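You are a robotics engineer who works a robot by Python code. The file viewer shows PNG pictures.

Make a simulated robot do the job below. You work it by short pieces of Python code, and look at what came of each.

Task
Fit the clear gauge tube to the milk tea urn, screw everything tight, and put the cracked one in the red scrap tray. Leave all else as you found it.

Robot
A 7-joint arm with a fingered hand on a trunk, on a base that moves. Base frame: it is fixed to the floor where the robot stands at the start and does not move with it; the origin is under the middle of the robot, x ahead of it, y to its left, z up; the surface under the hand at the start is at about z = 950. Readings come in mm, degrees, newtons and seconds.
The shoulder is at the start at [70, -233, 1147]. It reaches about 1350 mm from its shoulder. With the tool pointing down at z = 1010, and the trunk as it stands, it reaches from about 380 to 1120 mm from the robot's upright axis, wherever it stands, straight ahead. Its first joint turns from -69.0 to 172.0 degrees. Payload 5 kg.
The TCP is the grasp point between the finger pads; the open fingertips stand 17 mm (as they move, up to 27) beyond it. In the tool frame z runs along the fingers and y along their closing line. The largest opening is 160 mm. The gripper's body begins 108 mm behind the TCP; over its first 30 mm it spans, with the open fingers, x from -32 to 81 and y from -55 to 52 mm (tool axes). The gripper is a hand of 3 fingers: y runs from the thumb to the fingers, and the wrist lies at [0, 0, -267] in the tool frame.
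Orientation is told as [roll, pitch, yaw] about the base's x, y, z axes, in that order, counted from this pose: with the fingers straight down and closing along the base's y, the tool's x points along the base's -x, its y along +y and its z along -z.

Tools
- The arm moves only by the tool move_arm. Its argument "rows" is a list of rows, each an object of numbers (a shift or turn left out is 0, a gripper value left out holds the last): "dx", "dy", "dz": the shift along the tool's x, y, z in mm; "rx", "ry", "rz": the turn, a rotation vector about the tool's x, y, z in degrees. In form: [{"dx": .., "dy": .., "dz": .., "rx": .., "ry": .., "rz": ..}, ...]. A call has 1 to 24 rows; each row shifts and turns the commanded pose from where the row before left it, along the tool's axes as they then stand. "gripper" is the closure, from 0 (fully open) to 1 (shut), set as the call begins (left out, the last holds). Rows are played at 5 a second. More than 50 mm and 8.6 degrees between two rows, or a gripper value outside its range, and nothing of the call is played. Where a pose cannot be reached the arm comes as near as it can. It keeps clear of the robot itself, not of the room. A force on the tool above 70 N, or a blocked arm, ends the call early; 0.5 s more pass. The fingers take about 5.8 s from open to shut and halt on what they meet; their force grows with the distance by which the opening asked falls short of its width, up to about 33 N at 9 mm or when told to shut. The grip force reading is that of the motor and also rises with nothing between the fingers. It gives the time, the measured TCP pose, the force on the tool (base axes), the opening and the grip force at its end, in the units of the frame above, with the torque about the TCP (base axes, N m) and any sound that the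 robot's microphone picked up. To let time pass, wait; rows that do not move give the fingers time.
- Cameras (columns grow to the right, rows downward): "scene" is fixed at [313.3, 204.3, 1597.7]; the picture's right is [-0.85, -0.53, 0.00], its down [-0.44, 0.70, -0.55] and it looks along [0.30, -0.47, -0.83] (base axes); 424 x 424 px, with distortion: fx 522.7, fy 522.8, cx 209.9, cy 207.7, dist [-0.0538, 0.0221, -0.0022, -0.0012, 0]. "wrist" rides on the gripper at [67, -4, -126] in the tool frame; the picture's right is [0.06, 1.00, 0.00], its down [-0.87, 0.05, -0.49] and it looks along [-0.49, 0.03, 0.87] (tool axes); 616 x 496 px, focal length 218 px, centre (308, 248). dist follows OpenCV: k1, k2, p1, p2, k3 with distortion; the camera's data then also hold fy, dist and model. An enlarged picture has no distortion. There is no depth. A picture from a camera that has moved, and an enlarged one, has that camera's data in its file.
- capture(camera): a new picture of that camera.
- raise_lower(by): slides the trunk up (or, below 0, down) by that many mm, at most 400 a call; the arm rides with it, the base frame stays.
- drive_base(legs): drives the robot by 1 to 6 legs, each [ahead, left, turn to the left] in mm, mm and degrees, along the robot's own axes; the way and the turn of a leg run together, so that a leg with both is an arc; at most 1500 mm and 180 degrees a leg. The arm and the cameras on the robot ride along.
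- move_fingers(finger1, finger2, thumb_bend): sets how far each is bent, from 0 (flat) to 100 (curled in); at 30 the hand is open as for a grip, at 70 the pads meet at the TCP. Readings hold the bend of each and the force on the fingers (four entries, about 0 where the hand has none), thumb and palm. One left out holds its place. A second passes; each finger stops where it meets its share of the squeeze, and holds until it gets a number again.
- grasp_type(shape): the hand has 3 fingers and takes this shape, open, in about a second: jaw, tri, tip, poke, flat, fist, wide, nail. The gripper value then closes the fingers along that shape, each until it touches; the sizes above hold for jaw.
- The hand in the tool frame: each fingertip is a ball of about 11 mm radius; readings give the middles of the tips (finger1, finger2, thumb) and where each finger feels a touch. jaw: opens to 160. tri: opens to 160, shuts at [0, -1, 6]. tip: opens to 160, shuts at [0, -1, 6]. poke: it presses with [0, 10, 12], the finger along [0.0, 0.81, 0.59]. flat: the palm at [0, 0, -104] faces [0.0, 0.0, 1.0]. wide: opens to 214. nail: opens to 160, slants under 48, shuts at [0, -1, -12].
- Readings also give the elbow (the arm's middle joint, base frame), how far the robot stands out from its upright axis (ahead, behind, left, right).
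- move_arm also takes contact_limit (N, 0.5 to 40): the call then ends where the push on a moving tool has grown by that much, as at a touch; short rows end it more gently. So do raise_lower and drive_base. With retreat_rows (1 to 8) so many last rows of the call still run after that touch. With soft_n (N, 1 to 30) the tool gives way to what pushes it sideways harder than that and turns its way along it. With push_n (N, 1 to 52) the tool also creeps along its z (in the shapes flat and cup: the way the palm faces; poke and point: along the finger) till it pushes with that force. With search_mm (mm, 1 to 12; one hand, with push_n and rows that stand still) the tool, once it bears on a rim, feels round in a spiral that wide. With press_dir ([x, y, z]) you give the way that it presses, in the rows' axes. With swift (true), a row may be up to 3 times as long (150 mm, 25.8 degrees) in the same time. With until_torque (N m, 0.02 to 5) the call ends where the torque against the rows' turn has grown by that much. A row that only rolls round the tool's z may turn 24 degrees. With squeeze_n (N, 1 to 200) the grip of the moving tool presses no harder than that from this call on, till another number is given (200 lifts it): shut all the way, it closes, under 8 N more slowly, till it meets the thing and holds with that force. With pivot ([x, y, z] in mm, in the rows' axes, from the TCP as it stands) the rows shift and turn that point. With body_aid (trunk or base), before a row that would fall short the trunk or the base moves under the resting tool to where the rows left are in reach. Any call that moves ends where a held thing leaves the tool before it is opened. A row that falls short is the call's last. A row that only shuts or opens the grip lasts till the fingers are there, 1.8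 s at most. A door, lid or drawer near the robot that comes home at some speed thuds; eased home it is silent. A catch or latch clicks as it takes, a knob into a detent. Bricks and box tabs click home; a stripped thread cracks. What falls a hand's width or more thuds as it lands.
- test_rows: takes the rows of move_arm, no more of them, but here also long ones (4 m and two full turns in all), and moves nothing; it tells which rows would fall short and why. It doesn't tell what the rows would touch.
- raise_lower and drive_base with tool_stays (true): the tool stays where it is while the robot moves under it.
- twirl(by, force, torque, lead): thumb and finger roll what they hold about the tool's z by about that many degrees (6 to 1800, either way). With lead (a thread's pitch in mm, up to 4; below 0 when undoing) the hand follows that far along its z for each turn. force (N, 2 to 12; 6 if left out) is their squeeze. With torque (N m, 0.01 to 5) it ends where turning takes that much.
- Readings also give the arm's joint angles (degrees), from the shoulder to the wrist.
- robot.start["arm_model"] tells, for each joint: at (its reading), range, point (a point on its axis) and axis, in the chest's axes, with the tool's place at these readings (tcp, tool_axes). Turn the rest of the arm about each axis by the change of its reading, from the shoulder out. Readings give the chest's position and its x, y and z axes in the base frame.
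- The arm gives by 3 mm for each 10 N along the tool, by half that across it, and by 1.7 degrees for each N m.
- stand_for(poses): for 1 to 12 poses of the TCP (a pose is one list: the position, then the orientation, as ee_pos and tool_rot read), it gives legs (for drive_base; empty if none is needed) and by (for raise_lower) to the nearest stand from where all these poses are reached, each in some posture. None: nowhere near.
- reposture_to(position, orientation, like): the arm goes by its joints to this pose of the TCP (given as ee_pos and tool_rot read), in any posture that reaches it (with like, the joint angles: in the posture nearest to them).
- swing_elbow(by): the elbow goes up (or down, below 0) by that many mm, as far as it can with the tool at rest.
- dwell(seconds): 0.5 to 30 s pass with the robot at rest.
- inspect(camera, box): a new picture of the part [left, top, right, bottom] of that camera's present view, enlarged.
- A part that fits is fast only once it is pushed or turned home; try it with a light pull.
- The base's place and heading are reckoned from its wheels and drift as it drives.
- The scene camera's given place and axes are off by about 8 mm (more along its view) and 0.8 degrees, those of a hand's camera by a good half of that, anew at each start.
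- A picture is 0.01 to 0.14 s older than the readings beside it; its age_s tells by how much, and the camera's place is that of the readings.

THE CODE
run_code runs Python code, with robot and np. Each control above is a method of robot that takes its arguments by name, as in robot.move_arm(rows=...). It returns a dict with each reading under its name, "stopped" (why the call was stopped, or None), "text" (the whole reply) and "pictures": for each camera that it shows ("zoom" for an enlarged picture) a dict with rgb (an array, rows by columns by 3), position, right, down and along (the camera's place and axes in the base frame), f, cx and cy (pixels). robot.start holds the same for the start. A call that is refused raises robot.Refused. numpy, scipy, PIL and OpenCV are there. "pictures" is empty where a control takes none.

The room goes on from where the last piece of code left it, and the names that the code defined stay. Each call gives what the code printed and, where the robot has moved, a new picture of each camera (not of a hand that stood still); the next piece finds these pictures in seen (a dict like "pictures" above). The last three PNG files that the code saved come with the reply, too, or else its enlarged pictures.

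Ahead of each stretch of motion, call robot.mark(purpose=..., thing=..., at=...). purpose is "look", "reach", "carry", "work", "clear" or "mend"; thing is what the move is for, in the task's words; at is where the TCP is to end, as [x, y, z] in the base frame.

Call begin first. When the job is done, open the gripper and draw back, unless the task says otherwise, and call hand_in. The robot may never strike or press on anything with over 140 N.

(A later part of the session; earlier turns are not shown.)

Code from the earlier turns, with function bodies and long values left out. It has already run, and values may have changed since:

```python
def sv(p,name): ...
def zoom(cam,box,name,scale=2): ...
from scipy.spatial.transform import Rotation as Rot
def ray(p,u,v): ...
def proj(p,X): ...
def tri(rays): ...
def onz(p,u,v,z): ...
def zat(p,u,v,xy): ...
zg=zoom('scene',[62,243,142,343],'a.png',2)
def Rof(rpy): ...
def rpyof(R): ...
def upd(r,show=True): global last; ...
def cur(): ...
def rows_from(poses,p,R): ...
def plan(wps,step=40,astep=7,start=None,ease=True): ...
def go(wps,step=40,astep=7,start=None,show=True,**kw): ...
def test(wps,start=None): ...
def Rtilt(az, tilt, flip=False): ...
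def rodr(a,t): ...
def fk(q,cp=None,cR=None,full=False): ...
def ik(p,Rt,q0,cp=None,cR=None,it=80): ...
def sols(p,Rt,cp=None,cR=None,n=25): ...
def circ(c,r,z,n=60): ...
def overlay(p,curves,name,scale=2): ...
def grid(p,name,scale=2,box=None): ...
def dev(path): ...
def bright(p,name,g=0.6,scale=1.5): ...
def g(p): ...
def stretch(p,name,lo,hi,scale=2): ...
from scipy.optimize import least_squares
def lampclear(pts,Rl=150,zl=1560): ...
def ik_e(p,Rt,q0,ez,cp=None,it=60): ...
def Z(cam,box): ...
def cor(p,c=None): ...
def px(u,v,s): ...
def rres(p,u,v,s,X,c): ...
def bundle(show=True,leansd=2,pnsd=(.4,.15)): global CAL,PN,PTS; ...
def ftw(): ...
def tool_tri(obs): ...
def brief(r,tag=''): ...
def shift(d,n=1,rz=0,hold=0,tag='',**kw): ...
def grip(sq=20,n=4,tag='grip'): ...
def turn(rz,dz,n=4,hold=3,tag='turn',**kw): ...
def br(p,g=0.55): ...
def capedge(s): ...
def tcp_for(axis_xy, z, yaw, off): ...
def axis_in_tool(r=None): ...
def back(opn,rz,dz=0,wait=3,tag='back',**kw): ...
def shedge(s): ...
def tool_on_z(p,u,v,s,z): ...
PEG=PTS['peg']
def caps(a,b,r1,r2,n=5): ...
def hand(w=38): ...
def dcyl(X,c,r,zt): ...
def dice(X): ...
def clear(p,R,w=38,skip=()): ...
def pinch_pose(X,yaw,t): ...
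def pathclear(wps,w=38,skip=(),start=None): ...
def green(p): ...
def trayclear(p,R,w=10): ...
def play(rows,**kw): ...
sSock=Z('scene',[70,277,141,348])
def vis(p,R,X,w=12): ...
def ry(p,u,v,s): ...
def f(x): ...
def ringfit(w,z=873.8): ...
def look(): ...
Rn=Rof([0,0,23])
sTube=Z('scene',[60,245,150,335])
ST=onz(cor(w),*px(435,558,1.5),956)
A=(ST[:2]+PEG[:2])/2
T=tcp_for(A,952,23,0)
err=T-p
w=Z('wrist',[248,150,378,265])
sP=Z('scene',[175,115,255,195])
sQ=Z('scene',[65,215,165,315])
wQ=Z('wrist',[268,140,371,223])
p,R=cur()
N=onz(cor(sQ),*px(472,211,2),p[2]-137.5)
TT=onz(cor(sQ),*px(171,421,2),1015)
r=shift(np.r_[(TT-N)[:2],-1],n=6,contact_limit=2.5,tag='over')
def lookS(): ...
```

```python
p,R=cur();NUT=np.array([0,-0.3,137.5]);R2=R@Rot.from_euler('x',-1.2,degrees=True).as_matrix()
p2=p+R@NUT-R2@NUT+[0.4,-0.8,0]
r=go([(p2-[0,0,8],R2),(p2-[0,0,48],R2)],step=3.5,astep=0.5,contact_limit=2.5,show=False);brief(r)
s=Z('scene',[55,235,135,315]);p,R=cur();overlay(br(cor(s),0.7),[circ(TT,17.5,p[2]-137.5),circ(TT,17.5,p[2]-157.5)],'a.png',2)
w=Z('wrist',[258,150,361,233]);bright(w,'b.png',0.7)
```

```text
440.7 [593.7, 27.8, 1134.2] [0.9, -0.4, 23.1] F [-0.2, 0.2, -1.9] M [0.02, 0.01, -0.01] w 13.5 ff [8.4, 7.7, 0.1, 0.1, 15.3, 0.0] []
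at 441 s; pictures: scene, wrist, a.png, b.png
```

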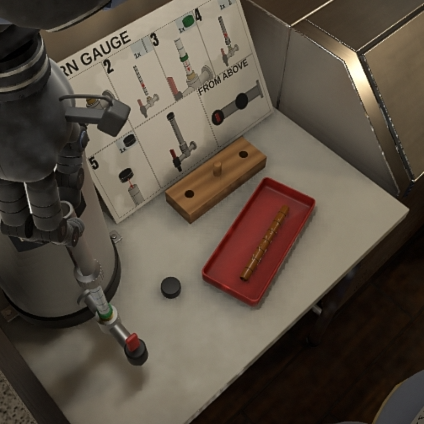

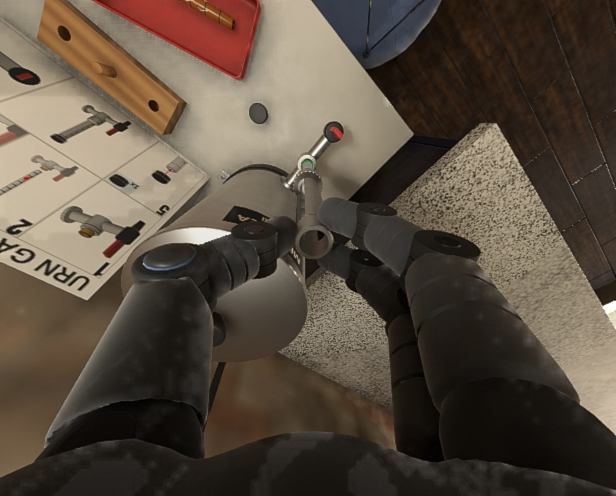

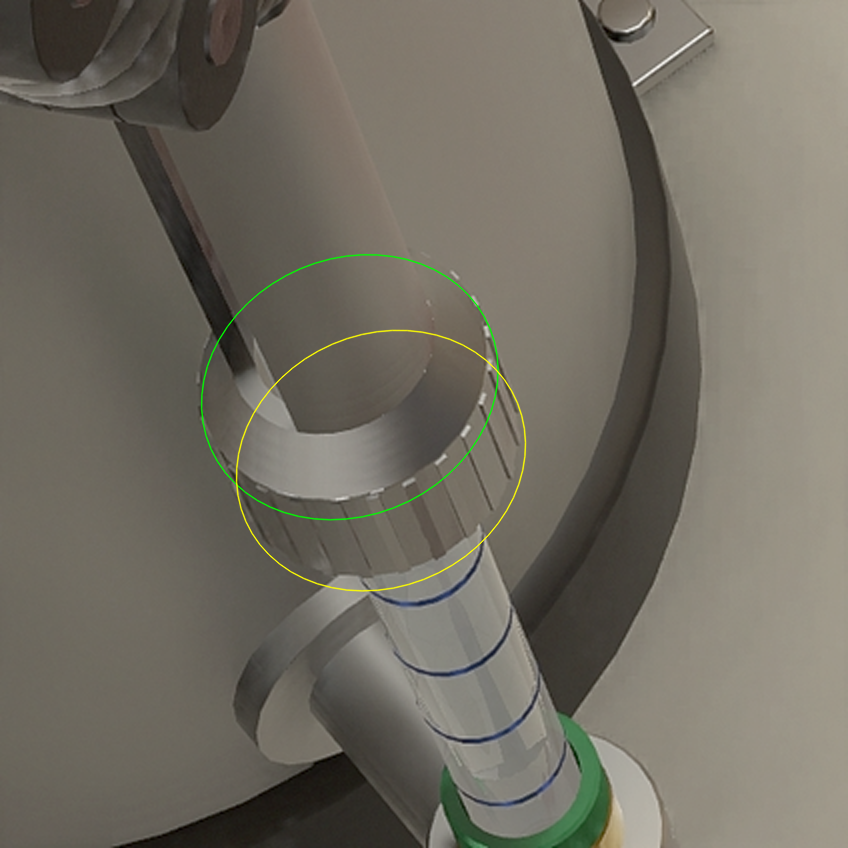

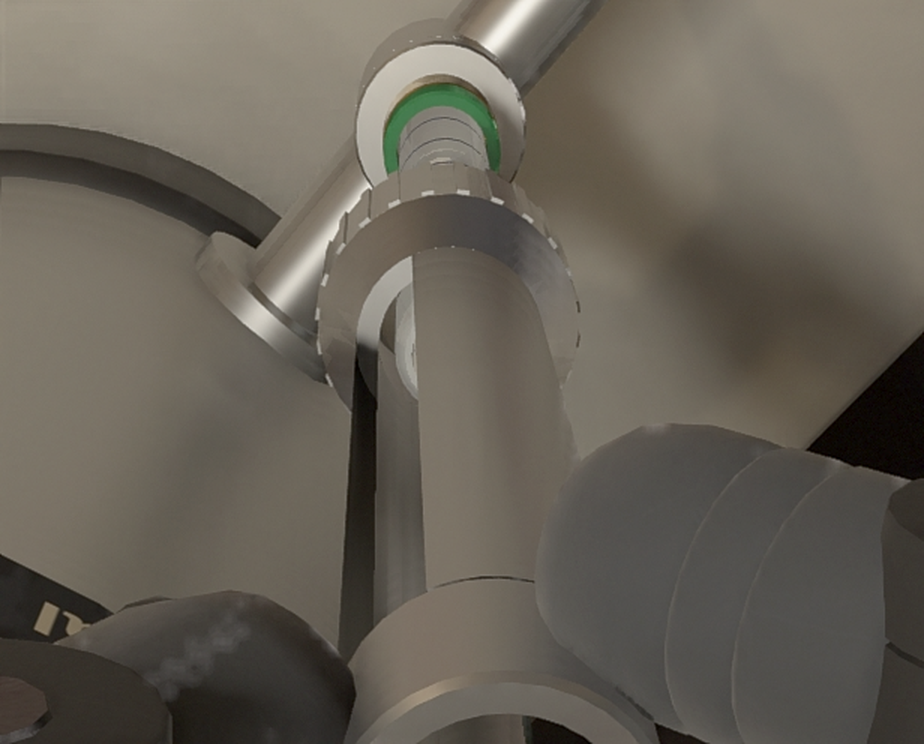

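```python
r=shift([-1.3,0,-94],n=18,contact_limit=3,tag='down')
def lookN():
    s=Z('scene',[66,272,137,343]);p,R=cur();overlay(br(cor(s),0.7),[circ((592.6,29.9),17.5,p[2]-137.5),circ((592.6,29.9),17.5,p[2]-157.5)],'a.png',2)
    w=Z('wrist',[248,150,378,265]);bright(w,'b.png',0.7);c,_=axis_in_tool();print('top axis',p+R@np.r_[c,6]);return s,w
s,w=lookN()
```

```text
down 444.9 [593.6, 25.9, 1038.7] [0.9, -0.4, 23.1] F [0.2, -0.7, -0.8] M [0.03, 0.0, 0.01] w 13.5 ff [8.4, 7.7, 0.1, 0.0, 15.4, 0.1] []
top axis [ 592.3   28.4 1032.7]
at 445 s; pictures: scene, wrist, a.png, b.png
```

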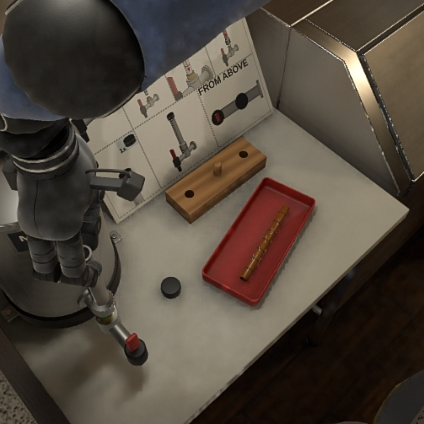

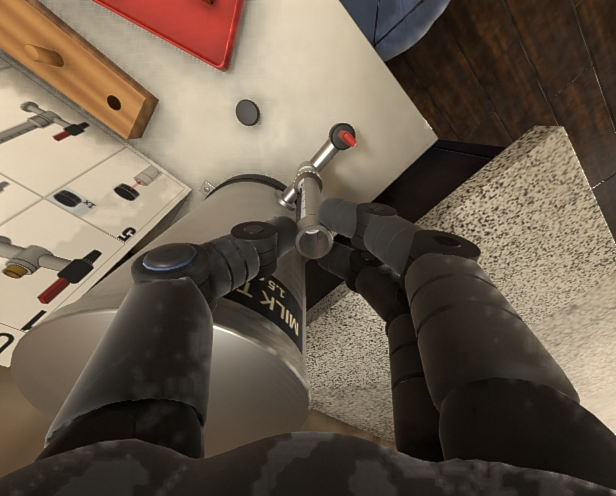

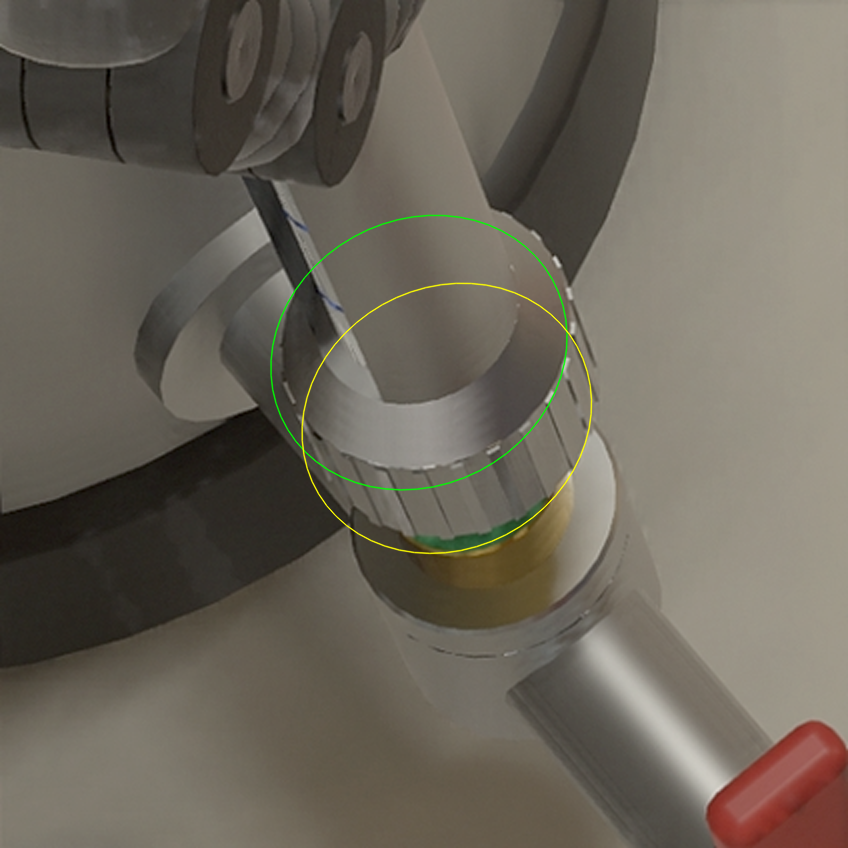

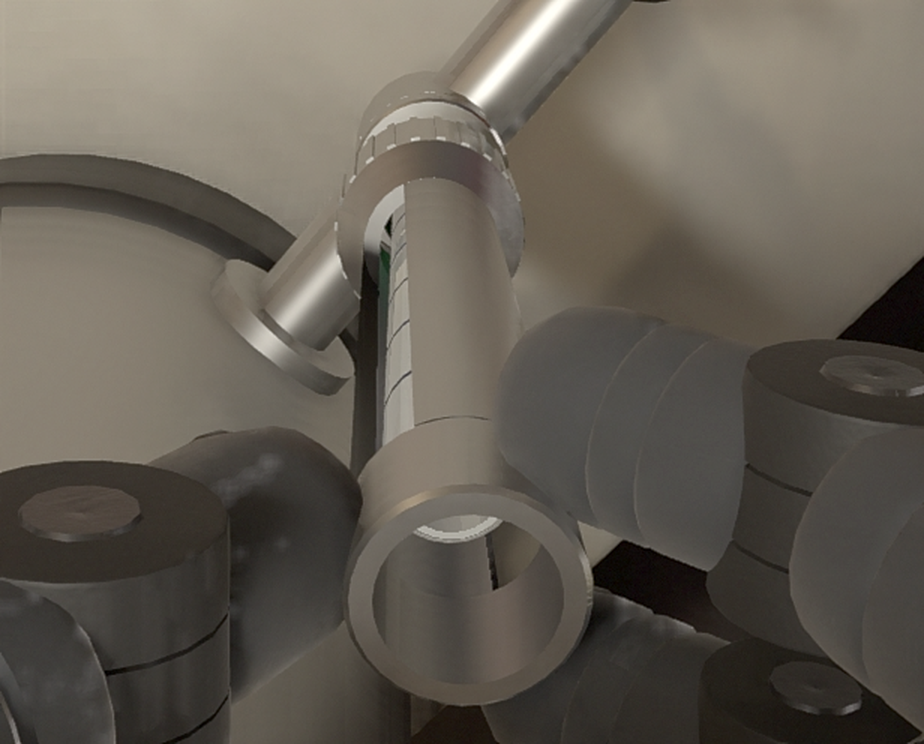

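```python
p,R=cur()
r=go([(p+[-0.8,2.0,-3],R),(p+[-0.8,2.2,-28],R)],step=1.8,contact_limit=3.5,show=False);brief(r)
s,w=lookN()
```

```text
447.2 [592.0, 29.7, 1031.2] [0.9, -0.4, 23.1] F [-0.1, 0.4, -0.7] M [-0.01, -0.02, 0.0] w 13.5 ff [8.5, 8.1, 0.1, 0.0, 15.8, 0.1] ["stopped in row 8: the force on the tool changed by as much as was asked; the commanded pose now lies on the row's line, as far along as the tool got"]
top axis [ 590.7   32.2 1025.2]
at 447 s; pictures: scene, wrist, a.png, b.png
```

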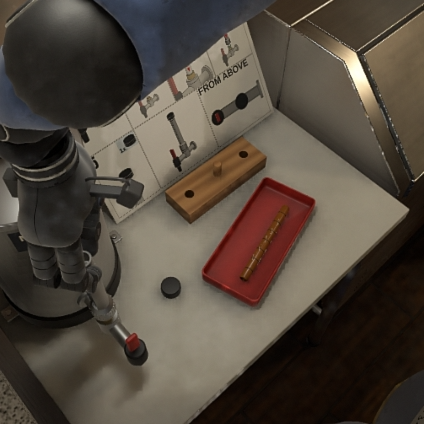

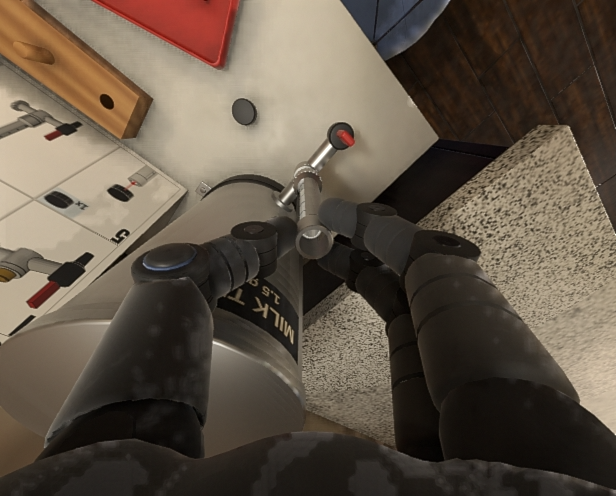

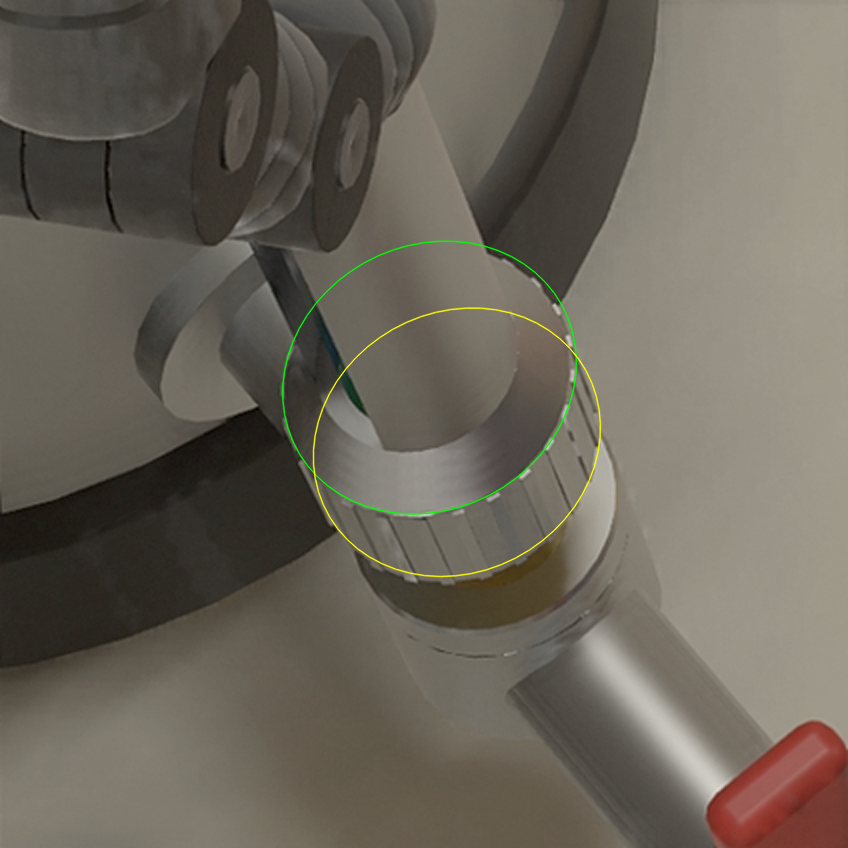

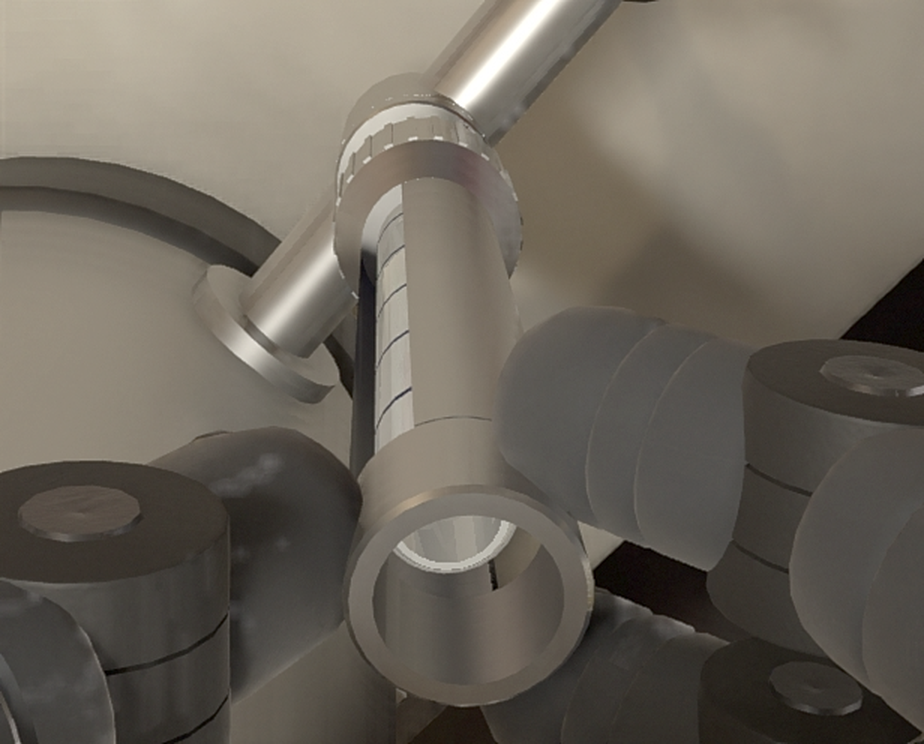

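```python
print('ring',onz(cor(sTube),*px(416,601,2),873.8))
p,R=cur()
r=go([(p+[1.0,-1.2,0.3],R),(p+[1.0,-1.2,-20],R)],step=1.4,contact_limit=3.5,show=False);brief(r)
s,w=lookN()
```

```text
ring [592.7  30.  873.8]
 448.6 [594.4, 26.6, 1032.3] [1.0, -0.4, 23.1] F [0.5, -0.8, 1.0] M [0.0, -0.01, 0.0] w 13.6 ff [8.6, 8.3, 0.0, 0.1, 15.9, 0.0] ["stopped in row 4: the force on the tool changed by as much as was asked; the commanded pose now lies on the row's line, as far along as the tool got"]
top axis [ 593.1   29.1 1026.3]
at 449 s; pictures: scene, wrist, a.png, b.png
```

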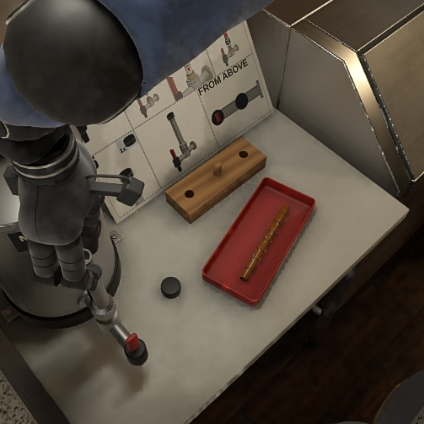

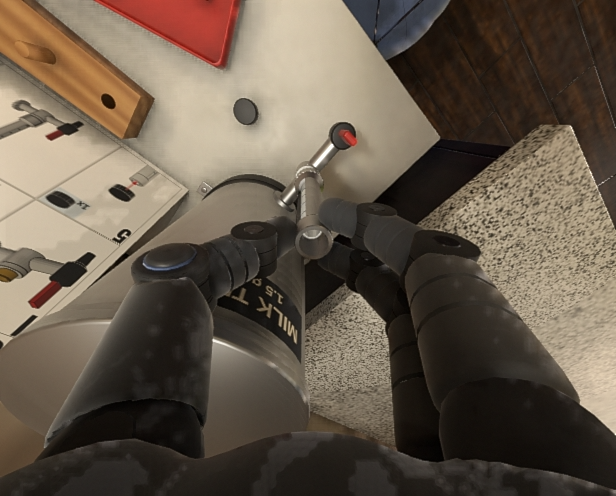

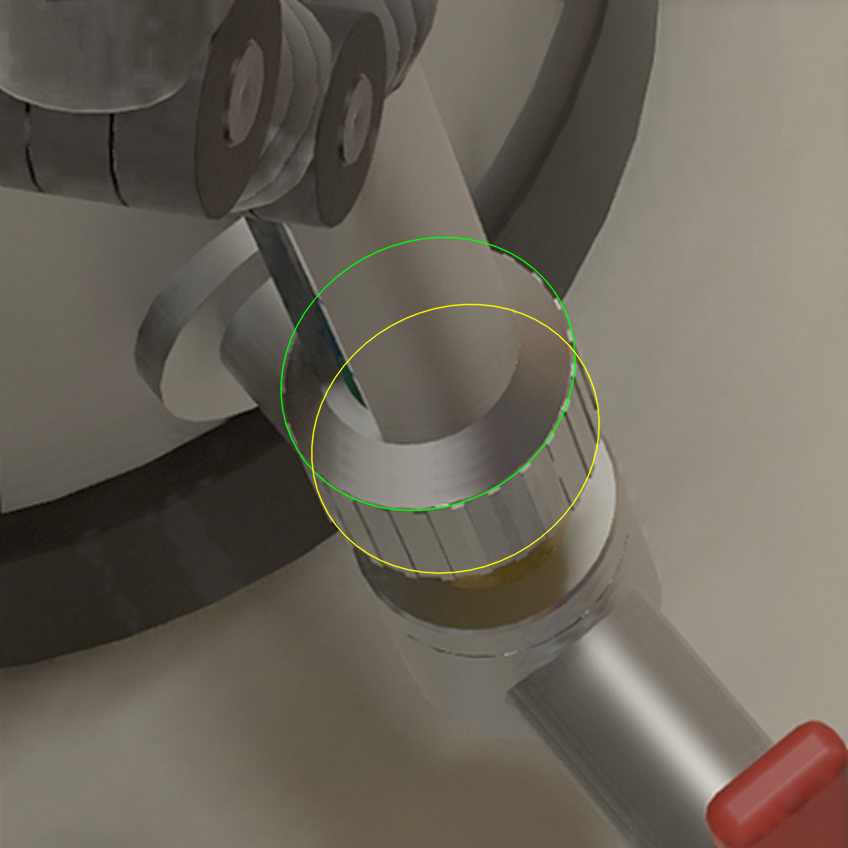

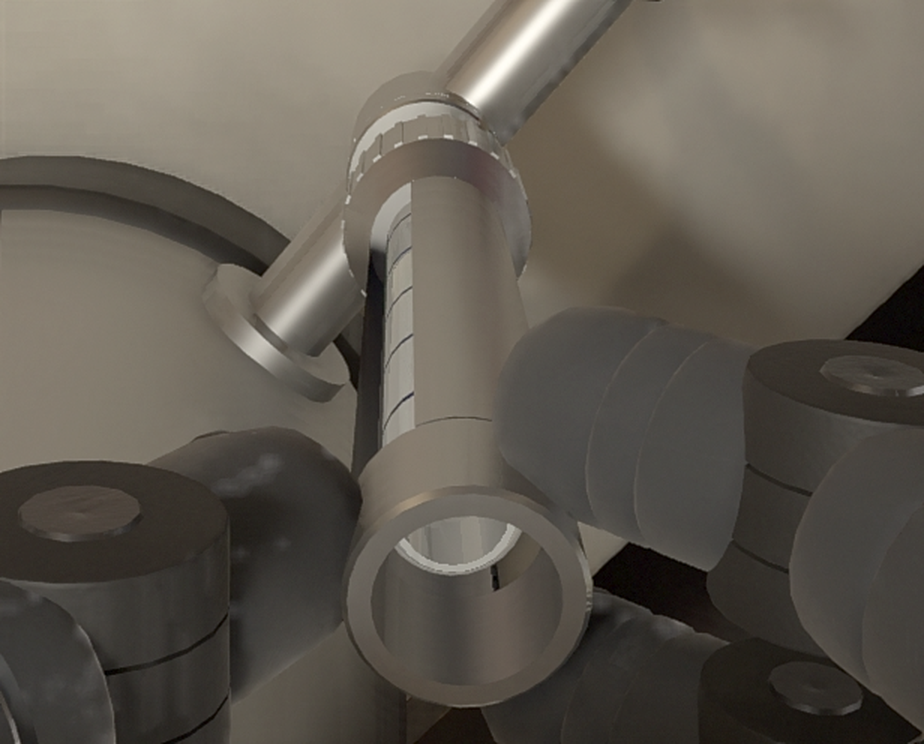

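```python
w=Z('wrist',[258,140,361,223]);p,R=cur();B0=np.array([592.6,29.9])
overlay(br(cor(w),0.7),[circ(B0,17.3,852),circ(B0,17.3,894)],'a.png',2)
bright(w,'b.png',0.7,2)
w2=Z('wrist',[262,195,365,278]);bright(w2,'c.png',0.6,1.5)
```

```text
at 449 s; pictures: a.png, b.png, c.png
```

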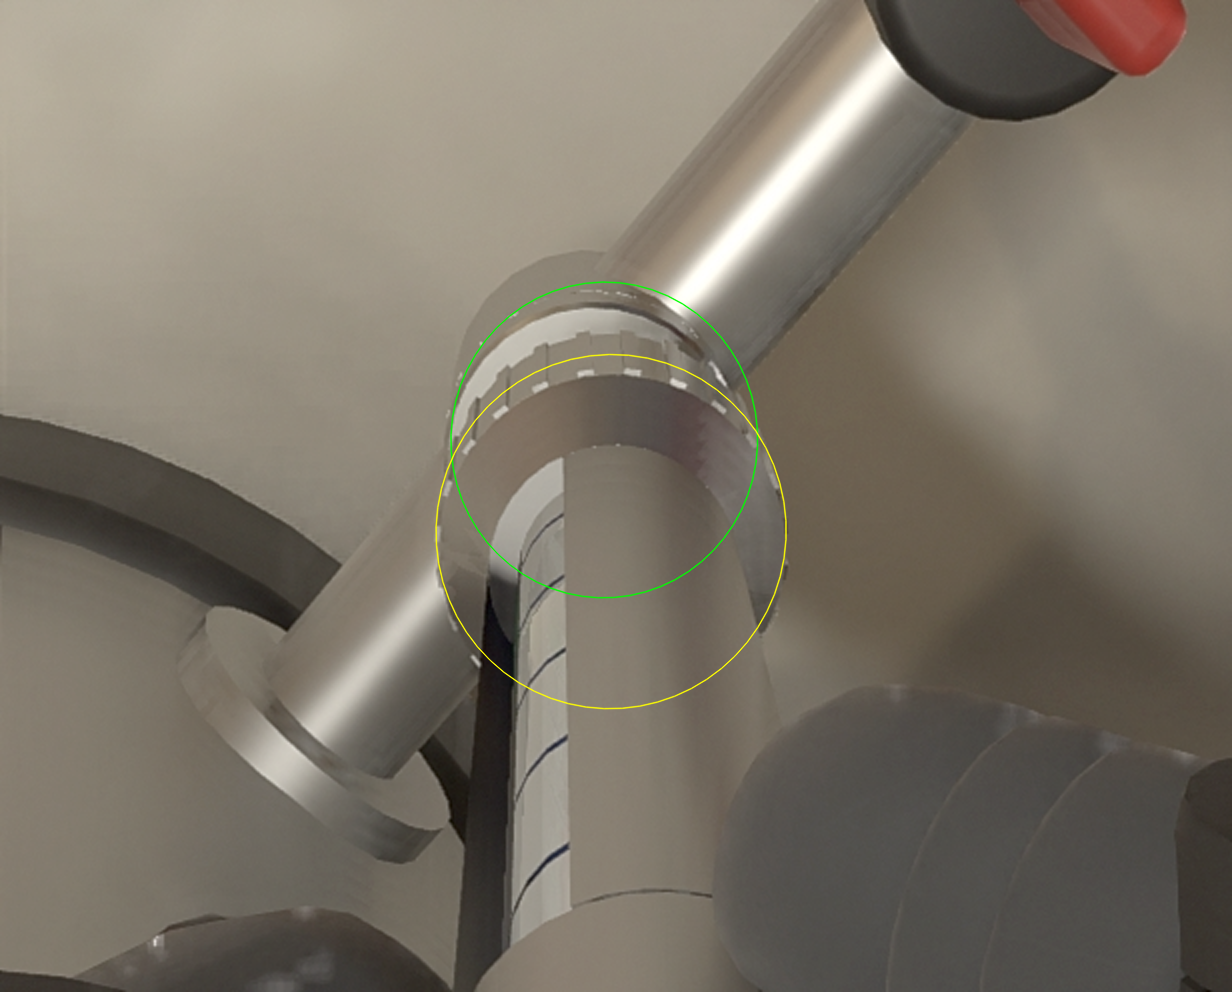

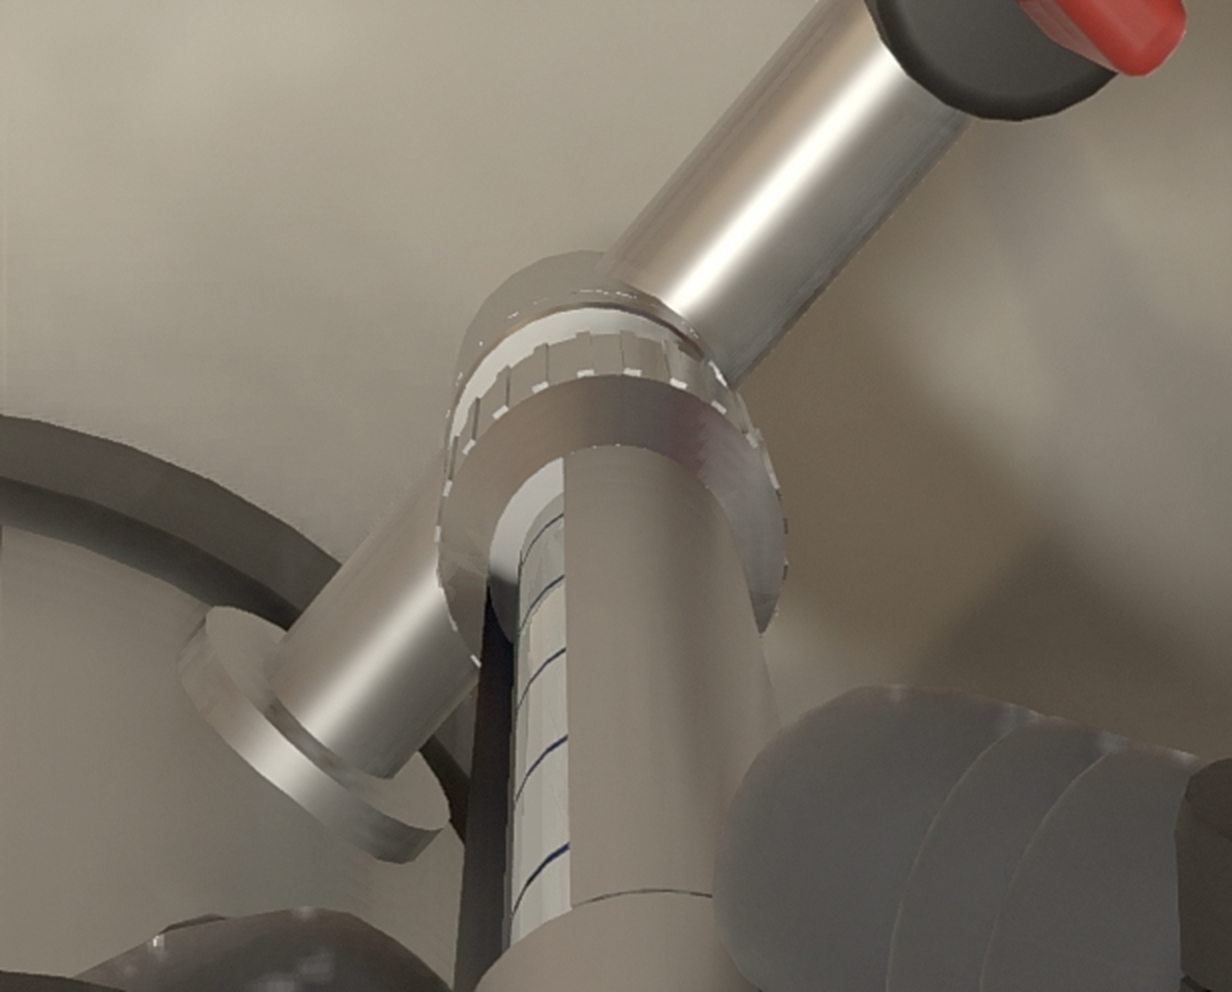

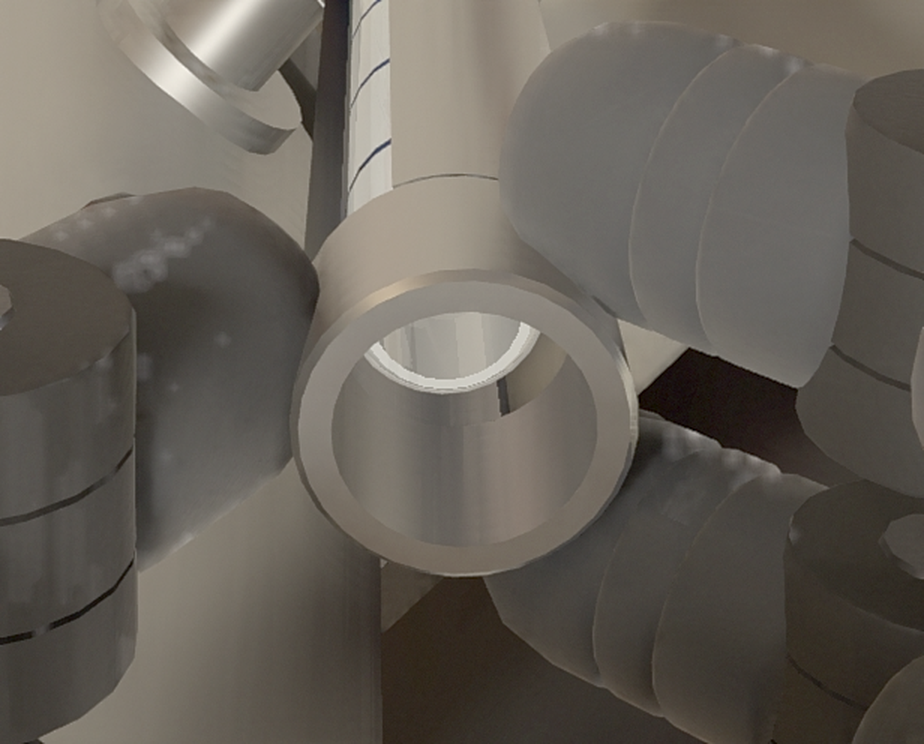

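```python
r=shift([0,0,2.5],n=2,tag='up')
s,_=lookN();w=Z('wrist',[258,140,361,223]);p,R=cur()
overlay(br(cor(w),0.7),[circ(B0,17.3,852),circ(B0,17.3,p[2]-137.5)],'b.png',2)
```

```text
up 449.2 [592.2, 26.7, 1033.7] [0.9, -0.4, 23.1] F [0.3, -0.2, -0.9] M [-0.01, 0.0, 0.02] w 13.5 ff [8.4, 8.1, 0.0, 0.0, 15.7, 0.0] []
top axis [ 590.9   29.2 1027.7]
at 449 s; pictures: scene, wrist, a.png, b.png
```

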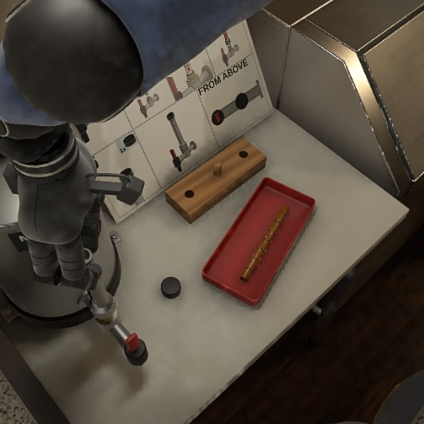

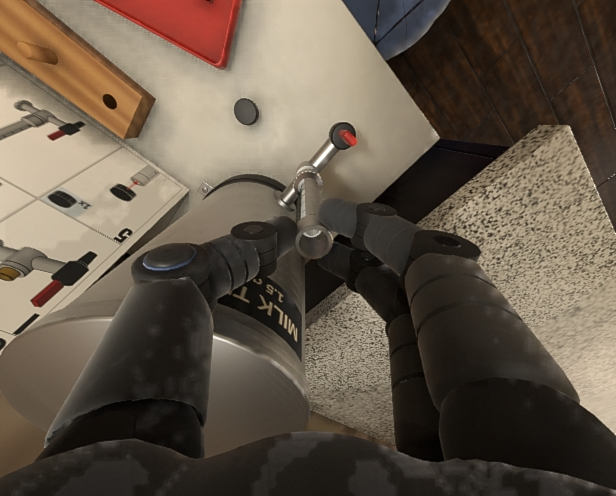

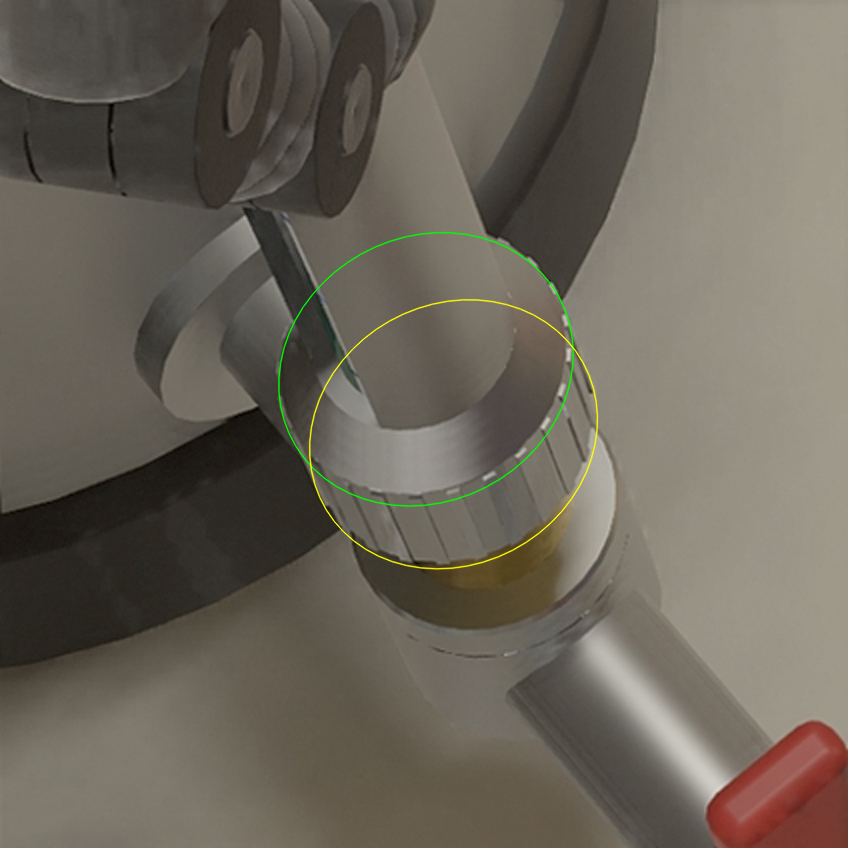

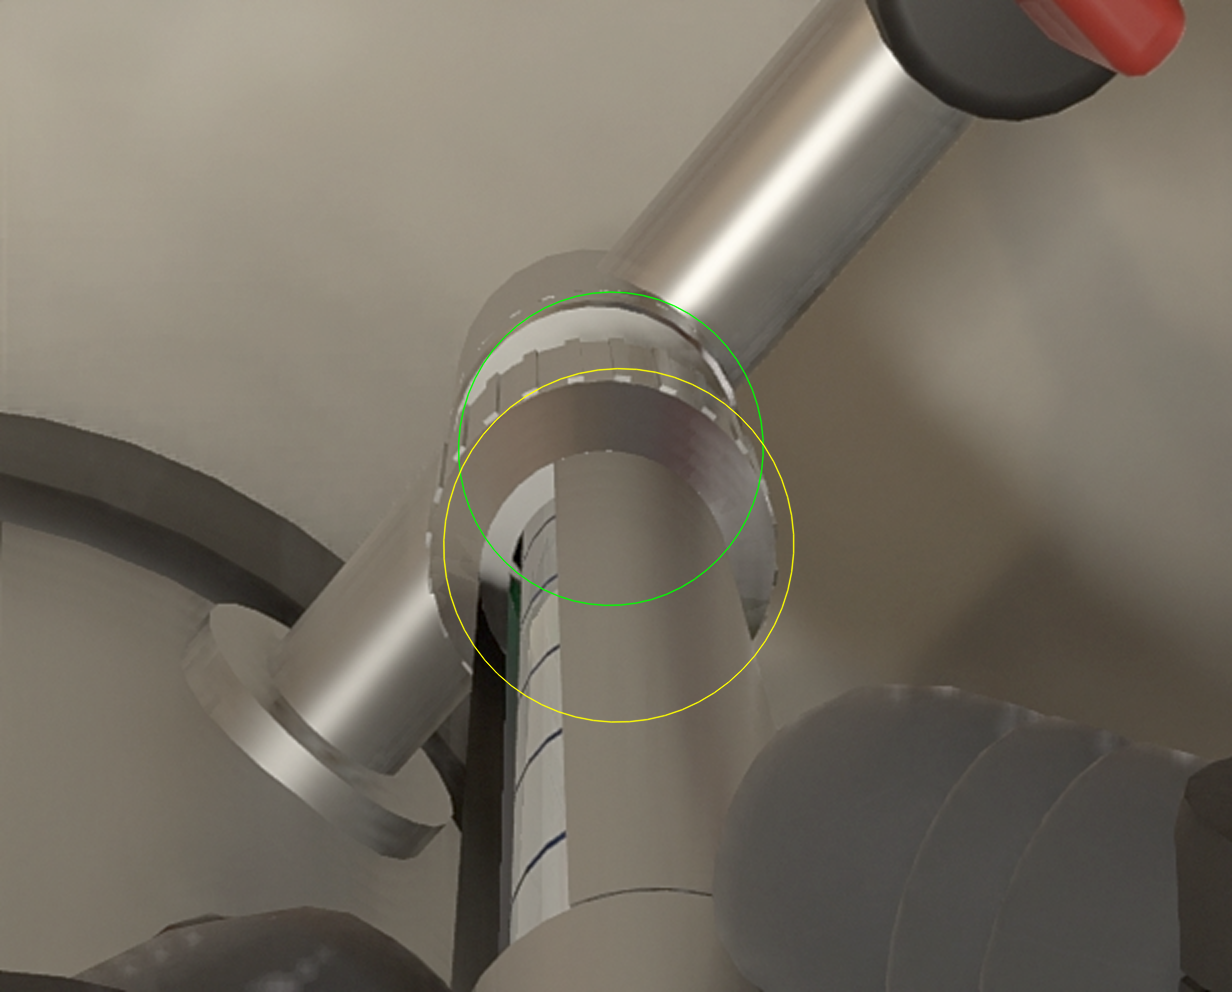

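```python
r=shift([0,0,-22],n=16,contact_limit=3.5,tag='down');s,w=lookN()
```

```text
down 450.6 [593.9, 26.7, 1031.3] [0.9, -0.4, 23.1] F [-0.4, 0.7, 1.2] M [0.01, 0.0, 0.01] w 13.6 ff [8.5, 8.3, 0.0, 0.0, 15.9, 0.0] ["stopped in row 5: the force on the tool changed by as much as was asked; the commanded pose now lies on the row's line, as far along as the tool got"]
top axis [ 592.6   29.2 1025.3]
at 451 s; pictures: scene, wrist, a.png, b.png
```

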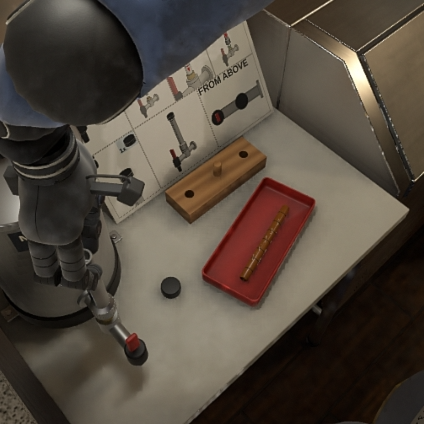

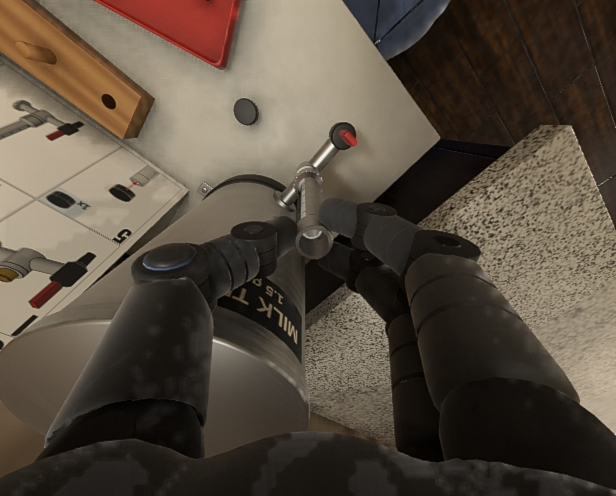

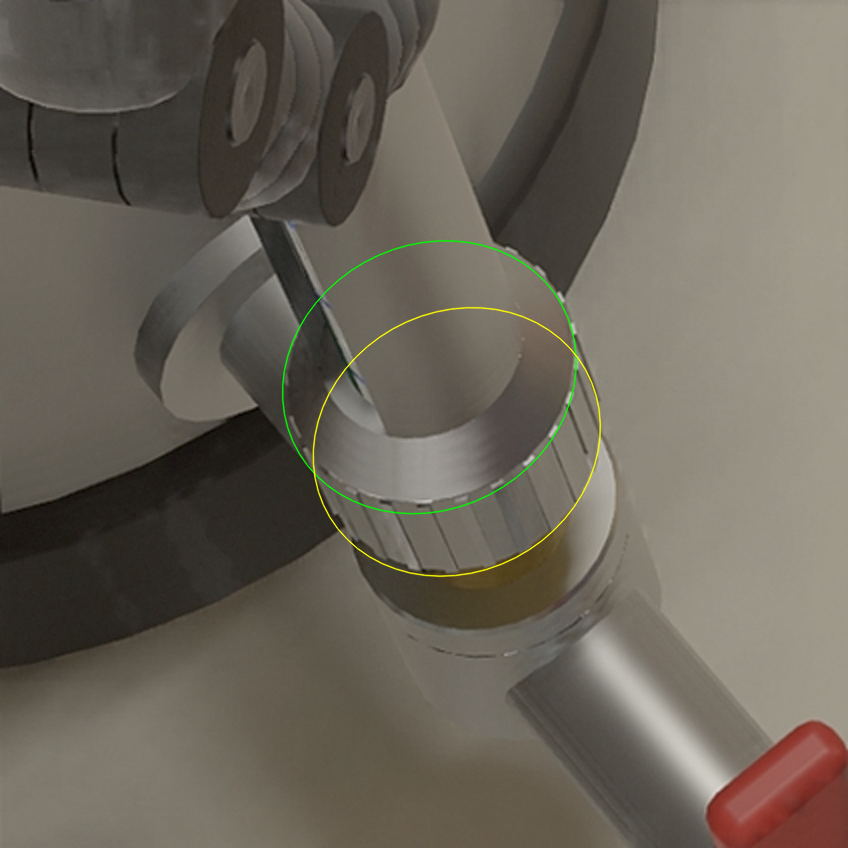

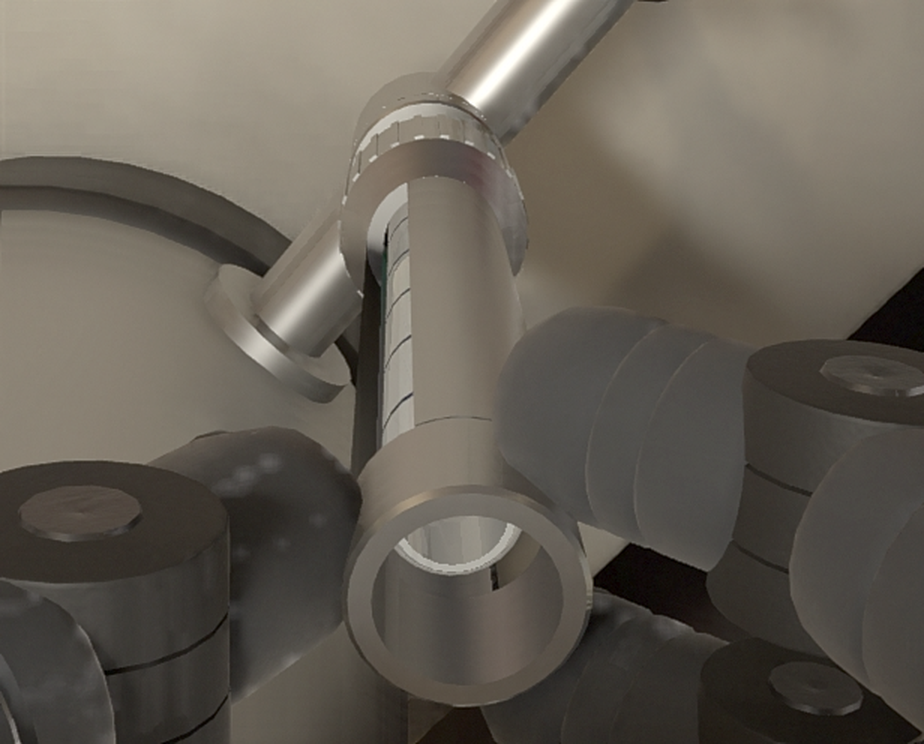

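```python
from scipy.ndimage import map_coordinates,gaussian_filter
def fitcirc(p,c0,r0,z,a0,a1,chan=None,span=1.3,fixr=False):
    q=cor(p);im=p['rgb'].astype(float);ims=[gaussian_filter(im[...,k],0.6) for k in range(3)] if chan is None else [gaussian_filter(chan(im),0.6)]
    c=np.array(c0[:2],float);r=r0
    for it in range(3):
        P=[]
        for a in np.radians(np.linspace(a0,a1,50)):
            e=np.array([np.cos(a),np.sin(a)]);rr=np.linspace(r-span,r+span,41);X=np.c_[c+rr[:,None]*e,np.full(41,z)];uv=proj(q,X)
            g=sum(np.gradient(map_coordinates(I,[uv[:,1],uv[:,0]],order=1))**2 for I in ims);P.append(X[np.argmax(gaussian_filter(g,2)),:2])
        P=np.array(P)
        so=least_squares(lambda x:np.linalg.norm(P-x[:2],axis=1)-(r0 if fixr else x[2]),np.r_[c,r],loss='cauchy',f_scale=0.15);c=so.x[:2];r=so.x[2]
    return np.round(c,2).tolist(),round(r,2),round(float(np.median(abs(so.fun))),2)
gch=lambda im:(im[...,1]-im[...,0])/(im.sum(2)+10)
print('ring outer (empty), far edge',fitcirc(sSock,(593.3,29.8),10.6,873.3,235,420,gch))
print('ring inner (empty)',fitcirc(sSock,(593.3,29.8),8.3,873.8,0,360,span=0.8))
print('ring bottom near edge (empty)',fitcirc(sSock,(593.3,29.8),10.7,864,70,230,gch))
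print('ring bottom near edge (new tube)',fitcirc(sTube,(593.0,29.8),10.7,864,70,230,gch))
print('brass foot',fitcirc(sSock,B0,11,852,90,240),fitcirc(sTube,B0,11,852,90,240))
print('body',fitcirc(sSock,B0,16.5,852,60,290))
print('nut bottom',fitcirc(s,B0,17.5,873.8,70,230),'cone base',fitcirc(s,B0,17.3,895,70,240))
print('tight nut cone base',fitcirc(zg,B0,17.3,874,70,240))
overlay(br(cor(sTube),0.7),[circ((593.2,29.8),10.7,873.5)],'a.png',2.5)
```

```text
ring outer (empty), far edge ([593.39, 29.57], np.float64(10.88), 0.07)
ring inner (empty) ([593.31, 29.65], np.float64(8.41), 0.04)
ring bottom near edge (empty) ([593.23, 29.6], np.float64(10.77), 0.06)
ring bottom near edge (new tube) ([593.1, 29.68], np.float64(10.85), 0.06)
brass foot ([592.84, 31.04], np.float64(11.58), 0.15) ([592.63, 29.79], np.float64(10.72), 0.07)
body ([592.92, 29.72], np.float64(16.33), 0.01)
nut bottom ([592.34, 29.43], np.float64(17.03), 0.14) cone base ([592.88, 29.21], np.float64(17.31), 0.13)
tight nut cone base ([593.61, 29.84], np.float64(17.4), 0.1)
at 451 s; pictures: a.png
```

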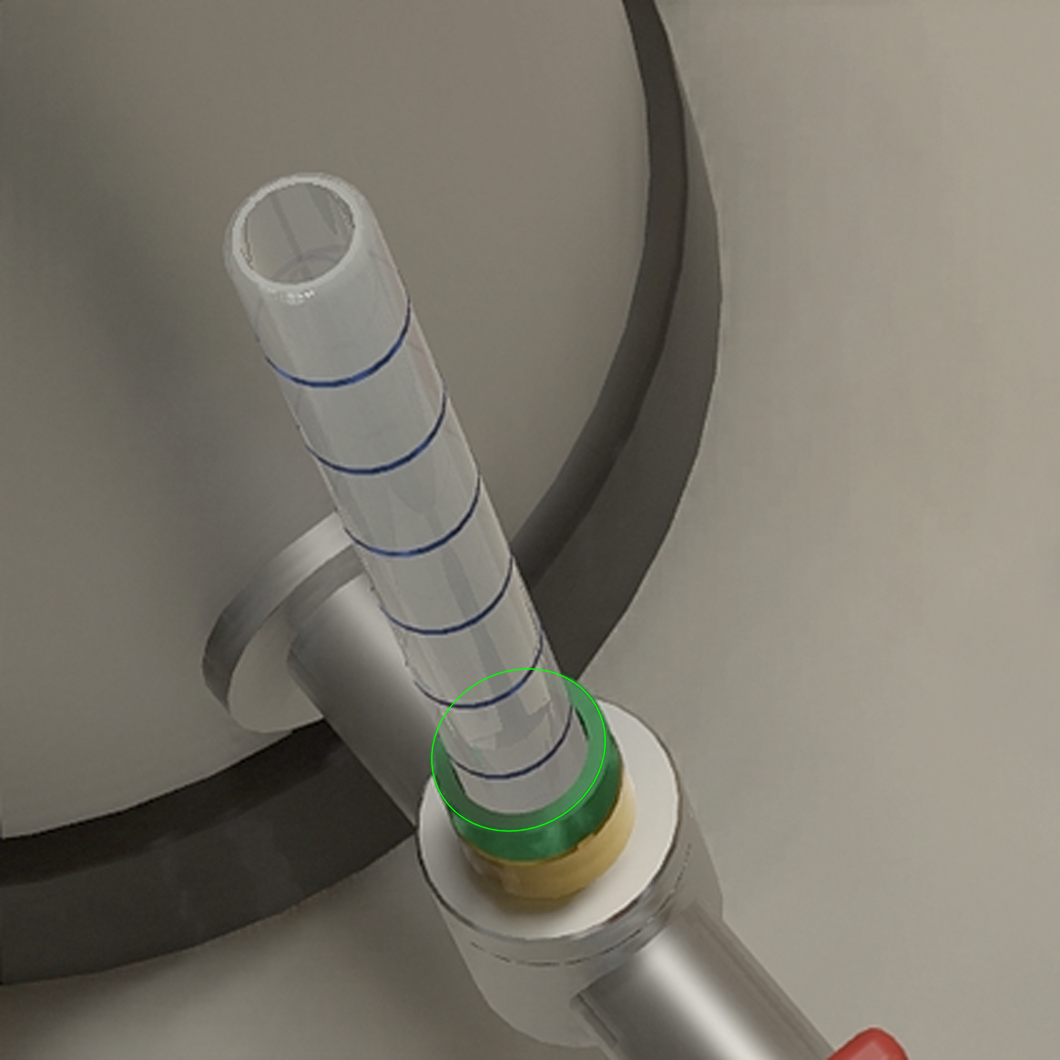

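```python
robot.mark(purpose='work',thing='gauge shield',at=[593,30,1010])
def about_vertical(ang,n,c,dz=0):
    p,R=cur();c=np.r_[c[:2],p[2]];ps=[]
    for i in range(1,n+1):
        Q=Rot.from_euler('z',ang*i/n,degrees=True).as_matrix();ps.append((c+Q@(p-c)+[0,0,dz*i/n],Q@R))
    return rows_from(ps,p,R)
p,R=cur();c,_=axis_in_tool();ca=p+R@np.r_[c,6]
r=brief(robot.move_arm(rows=about_vertical(-36,12,ca),push_n=3),'twist');s,w=lookN()
```

```text
twist 453.4 [592.0, 26.5, 1022.0] [0.8, -0.3, -12.9] F [-0.9, 0.5, -1.0] M [0.02, 0.02, 0.02] w 13.6 ff [8.4, 8.1, 0.1, 0.0, 15.6, 0.0] []
top axis [ 592.4   29.3 1016. ]
at 453 s; pictures: scene, wrist, a.png, b.png
```

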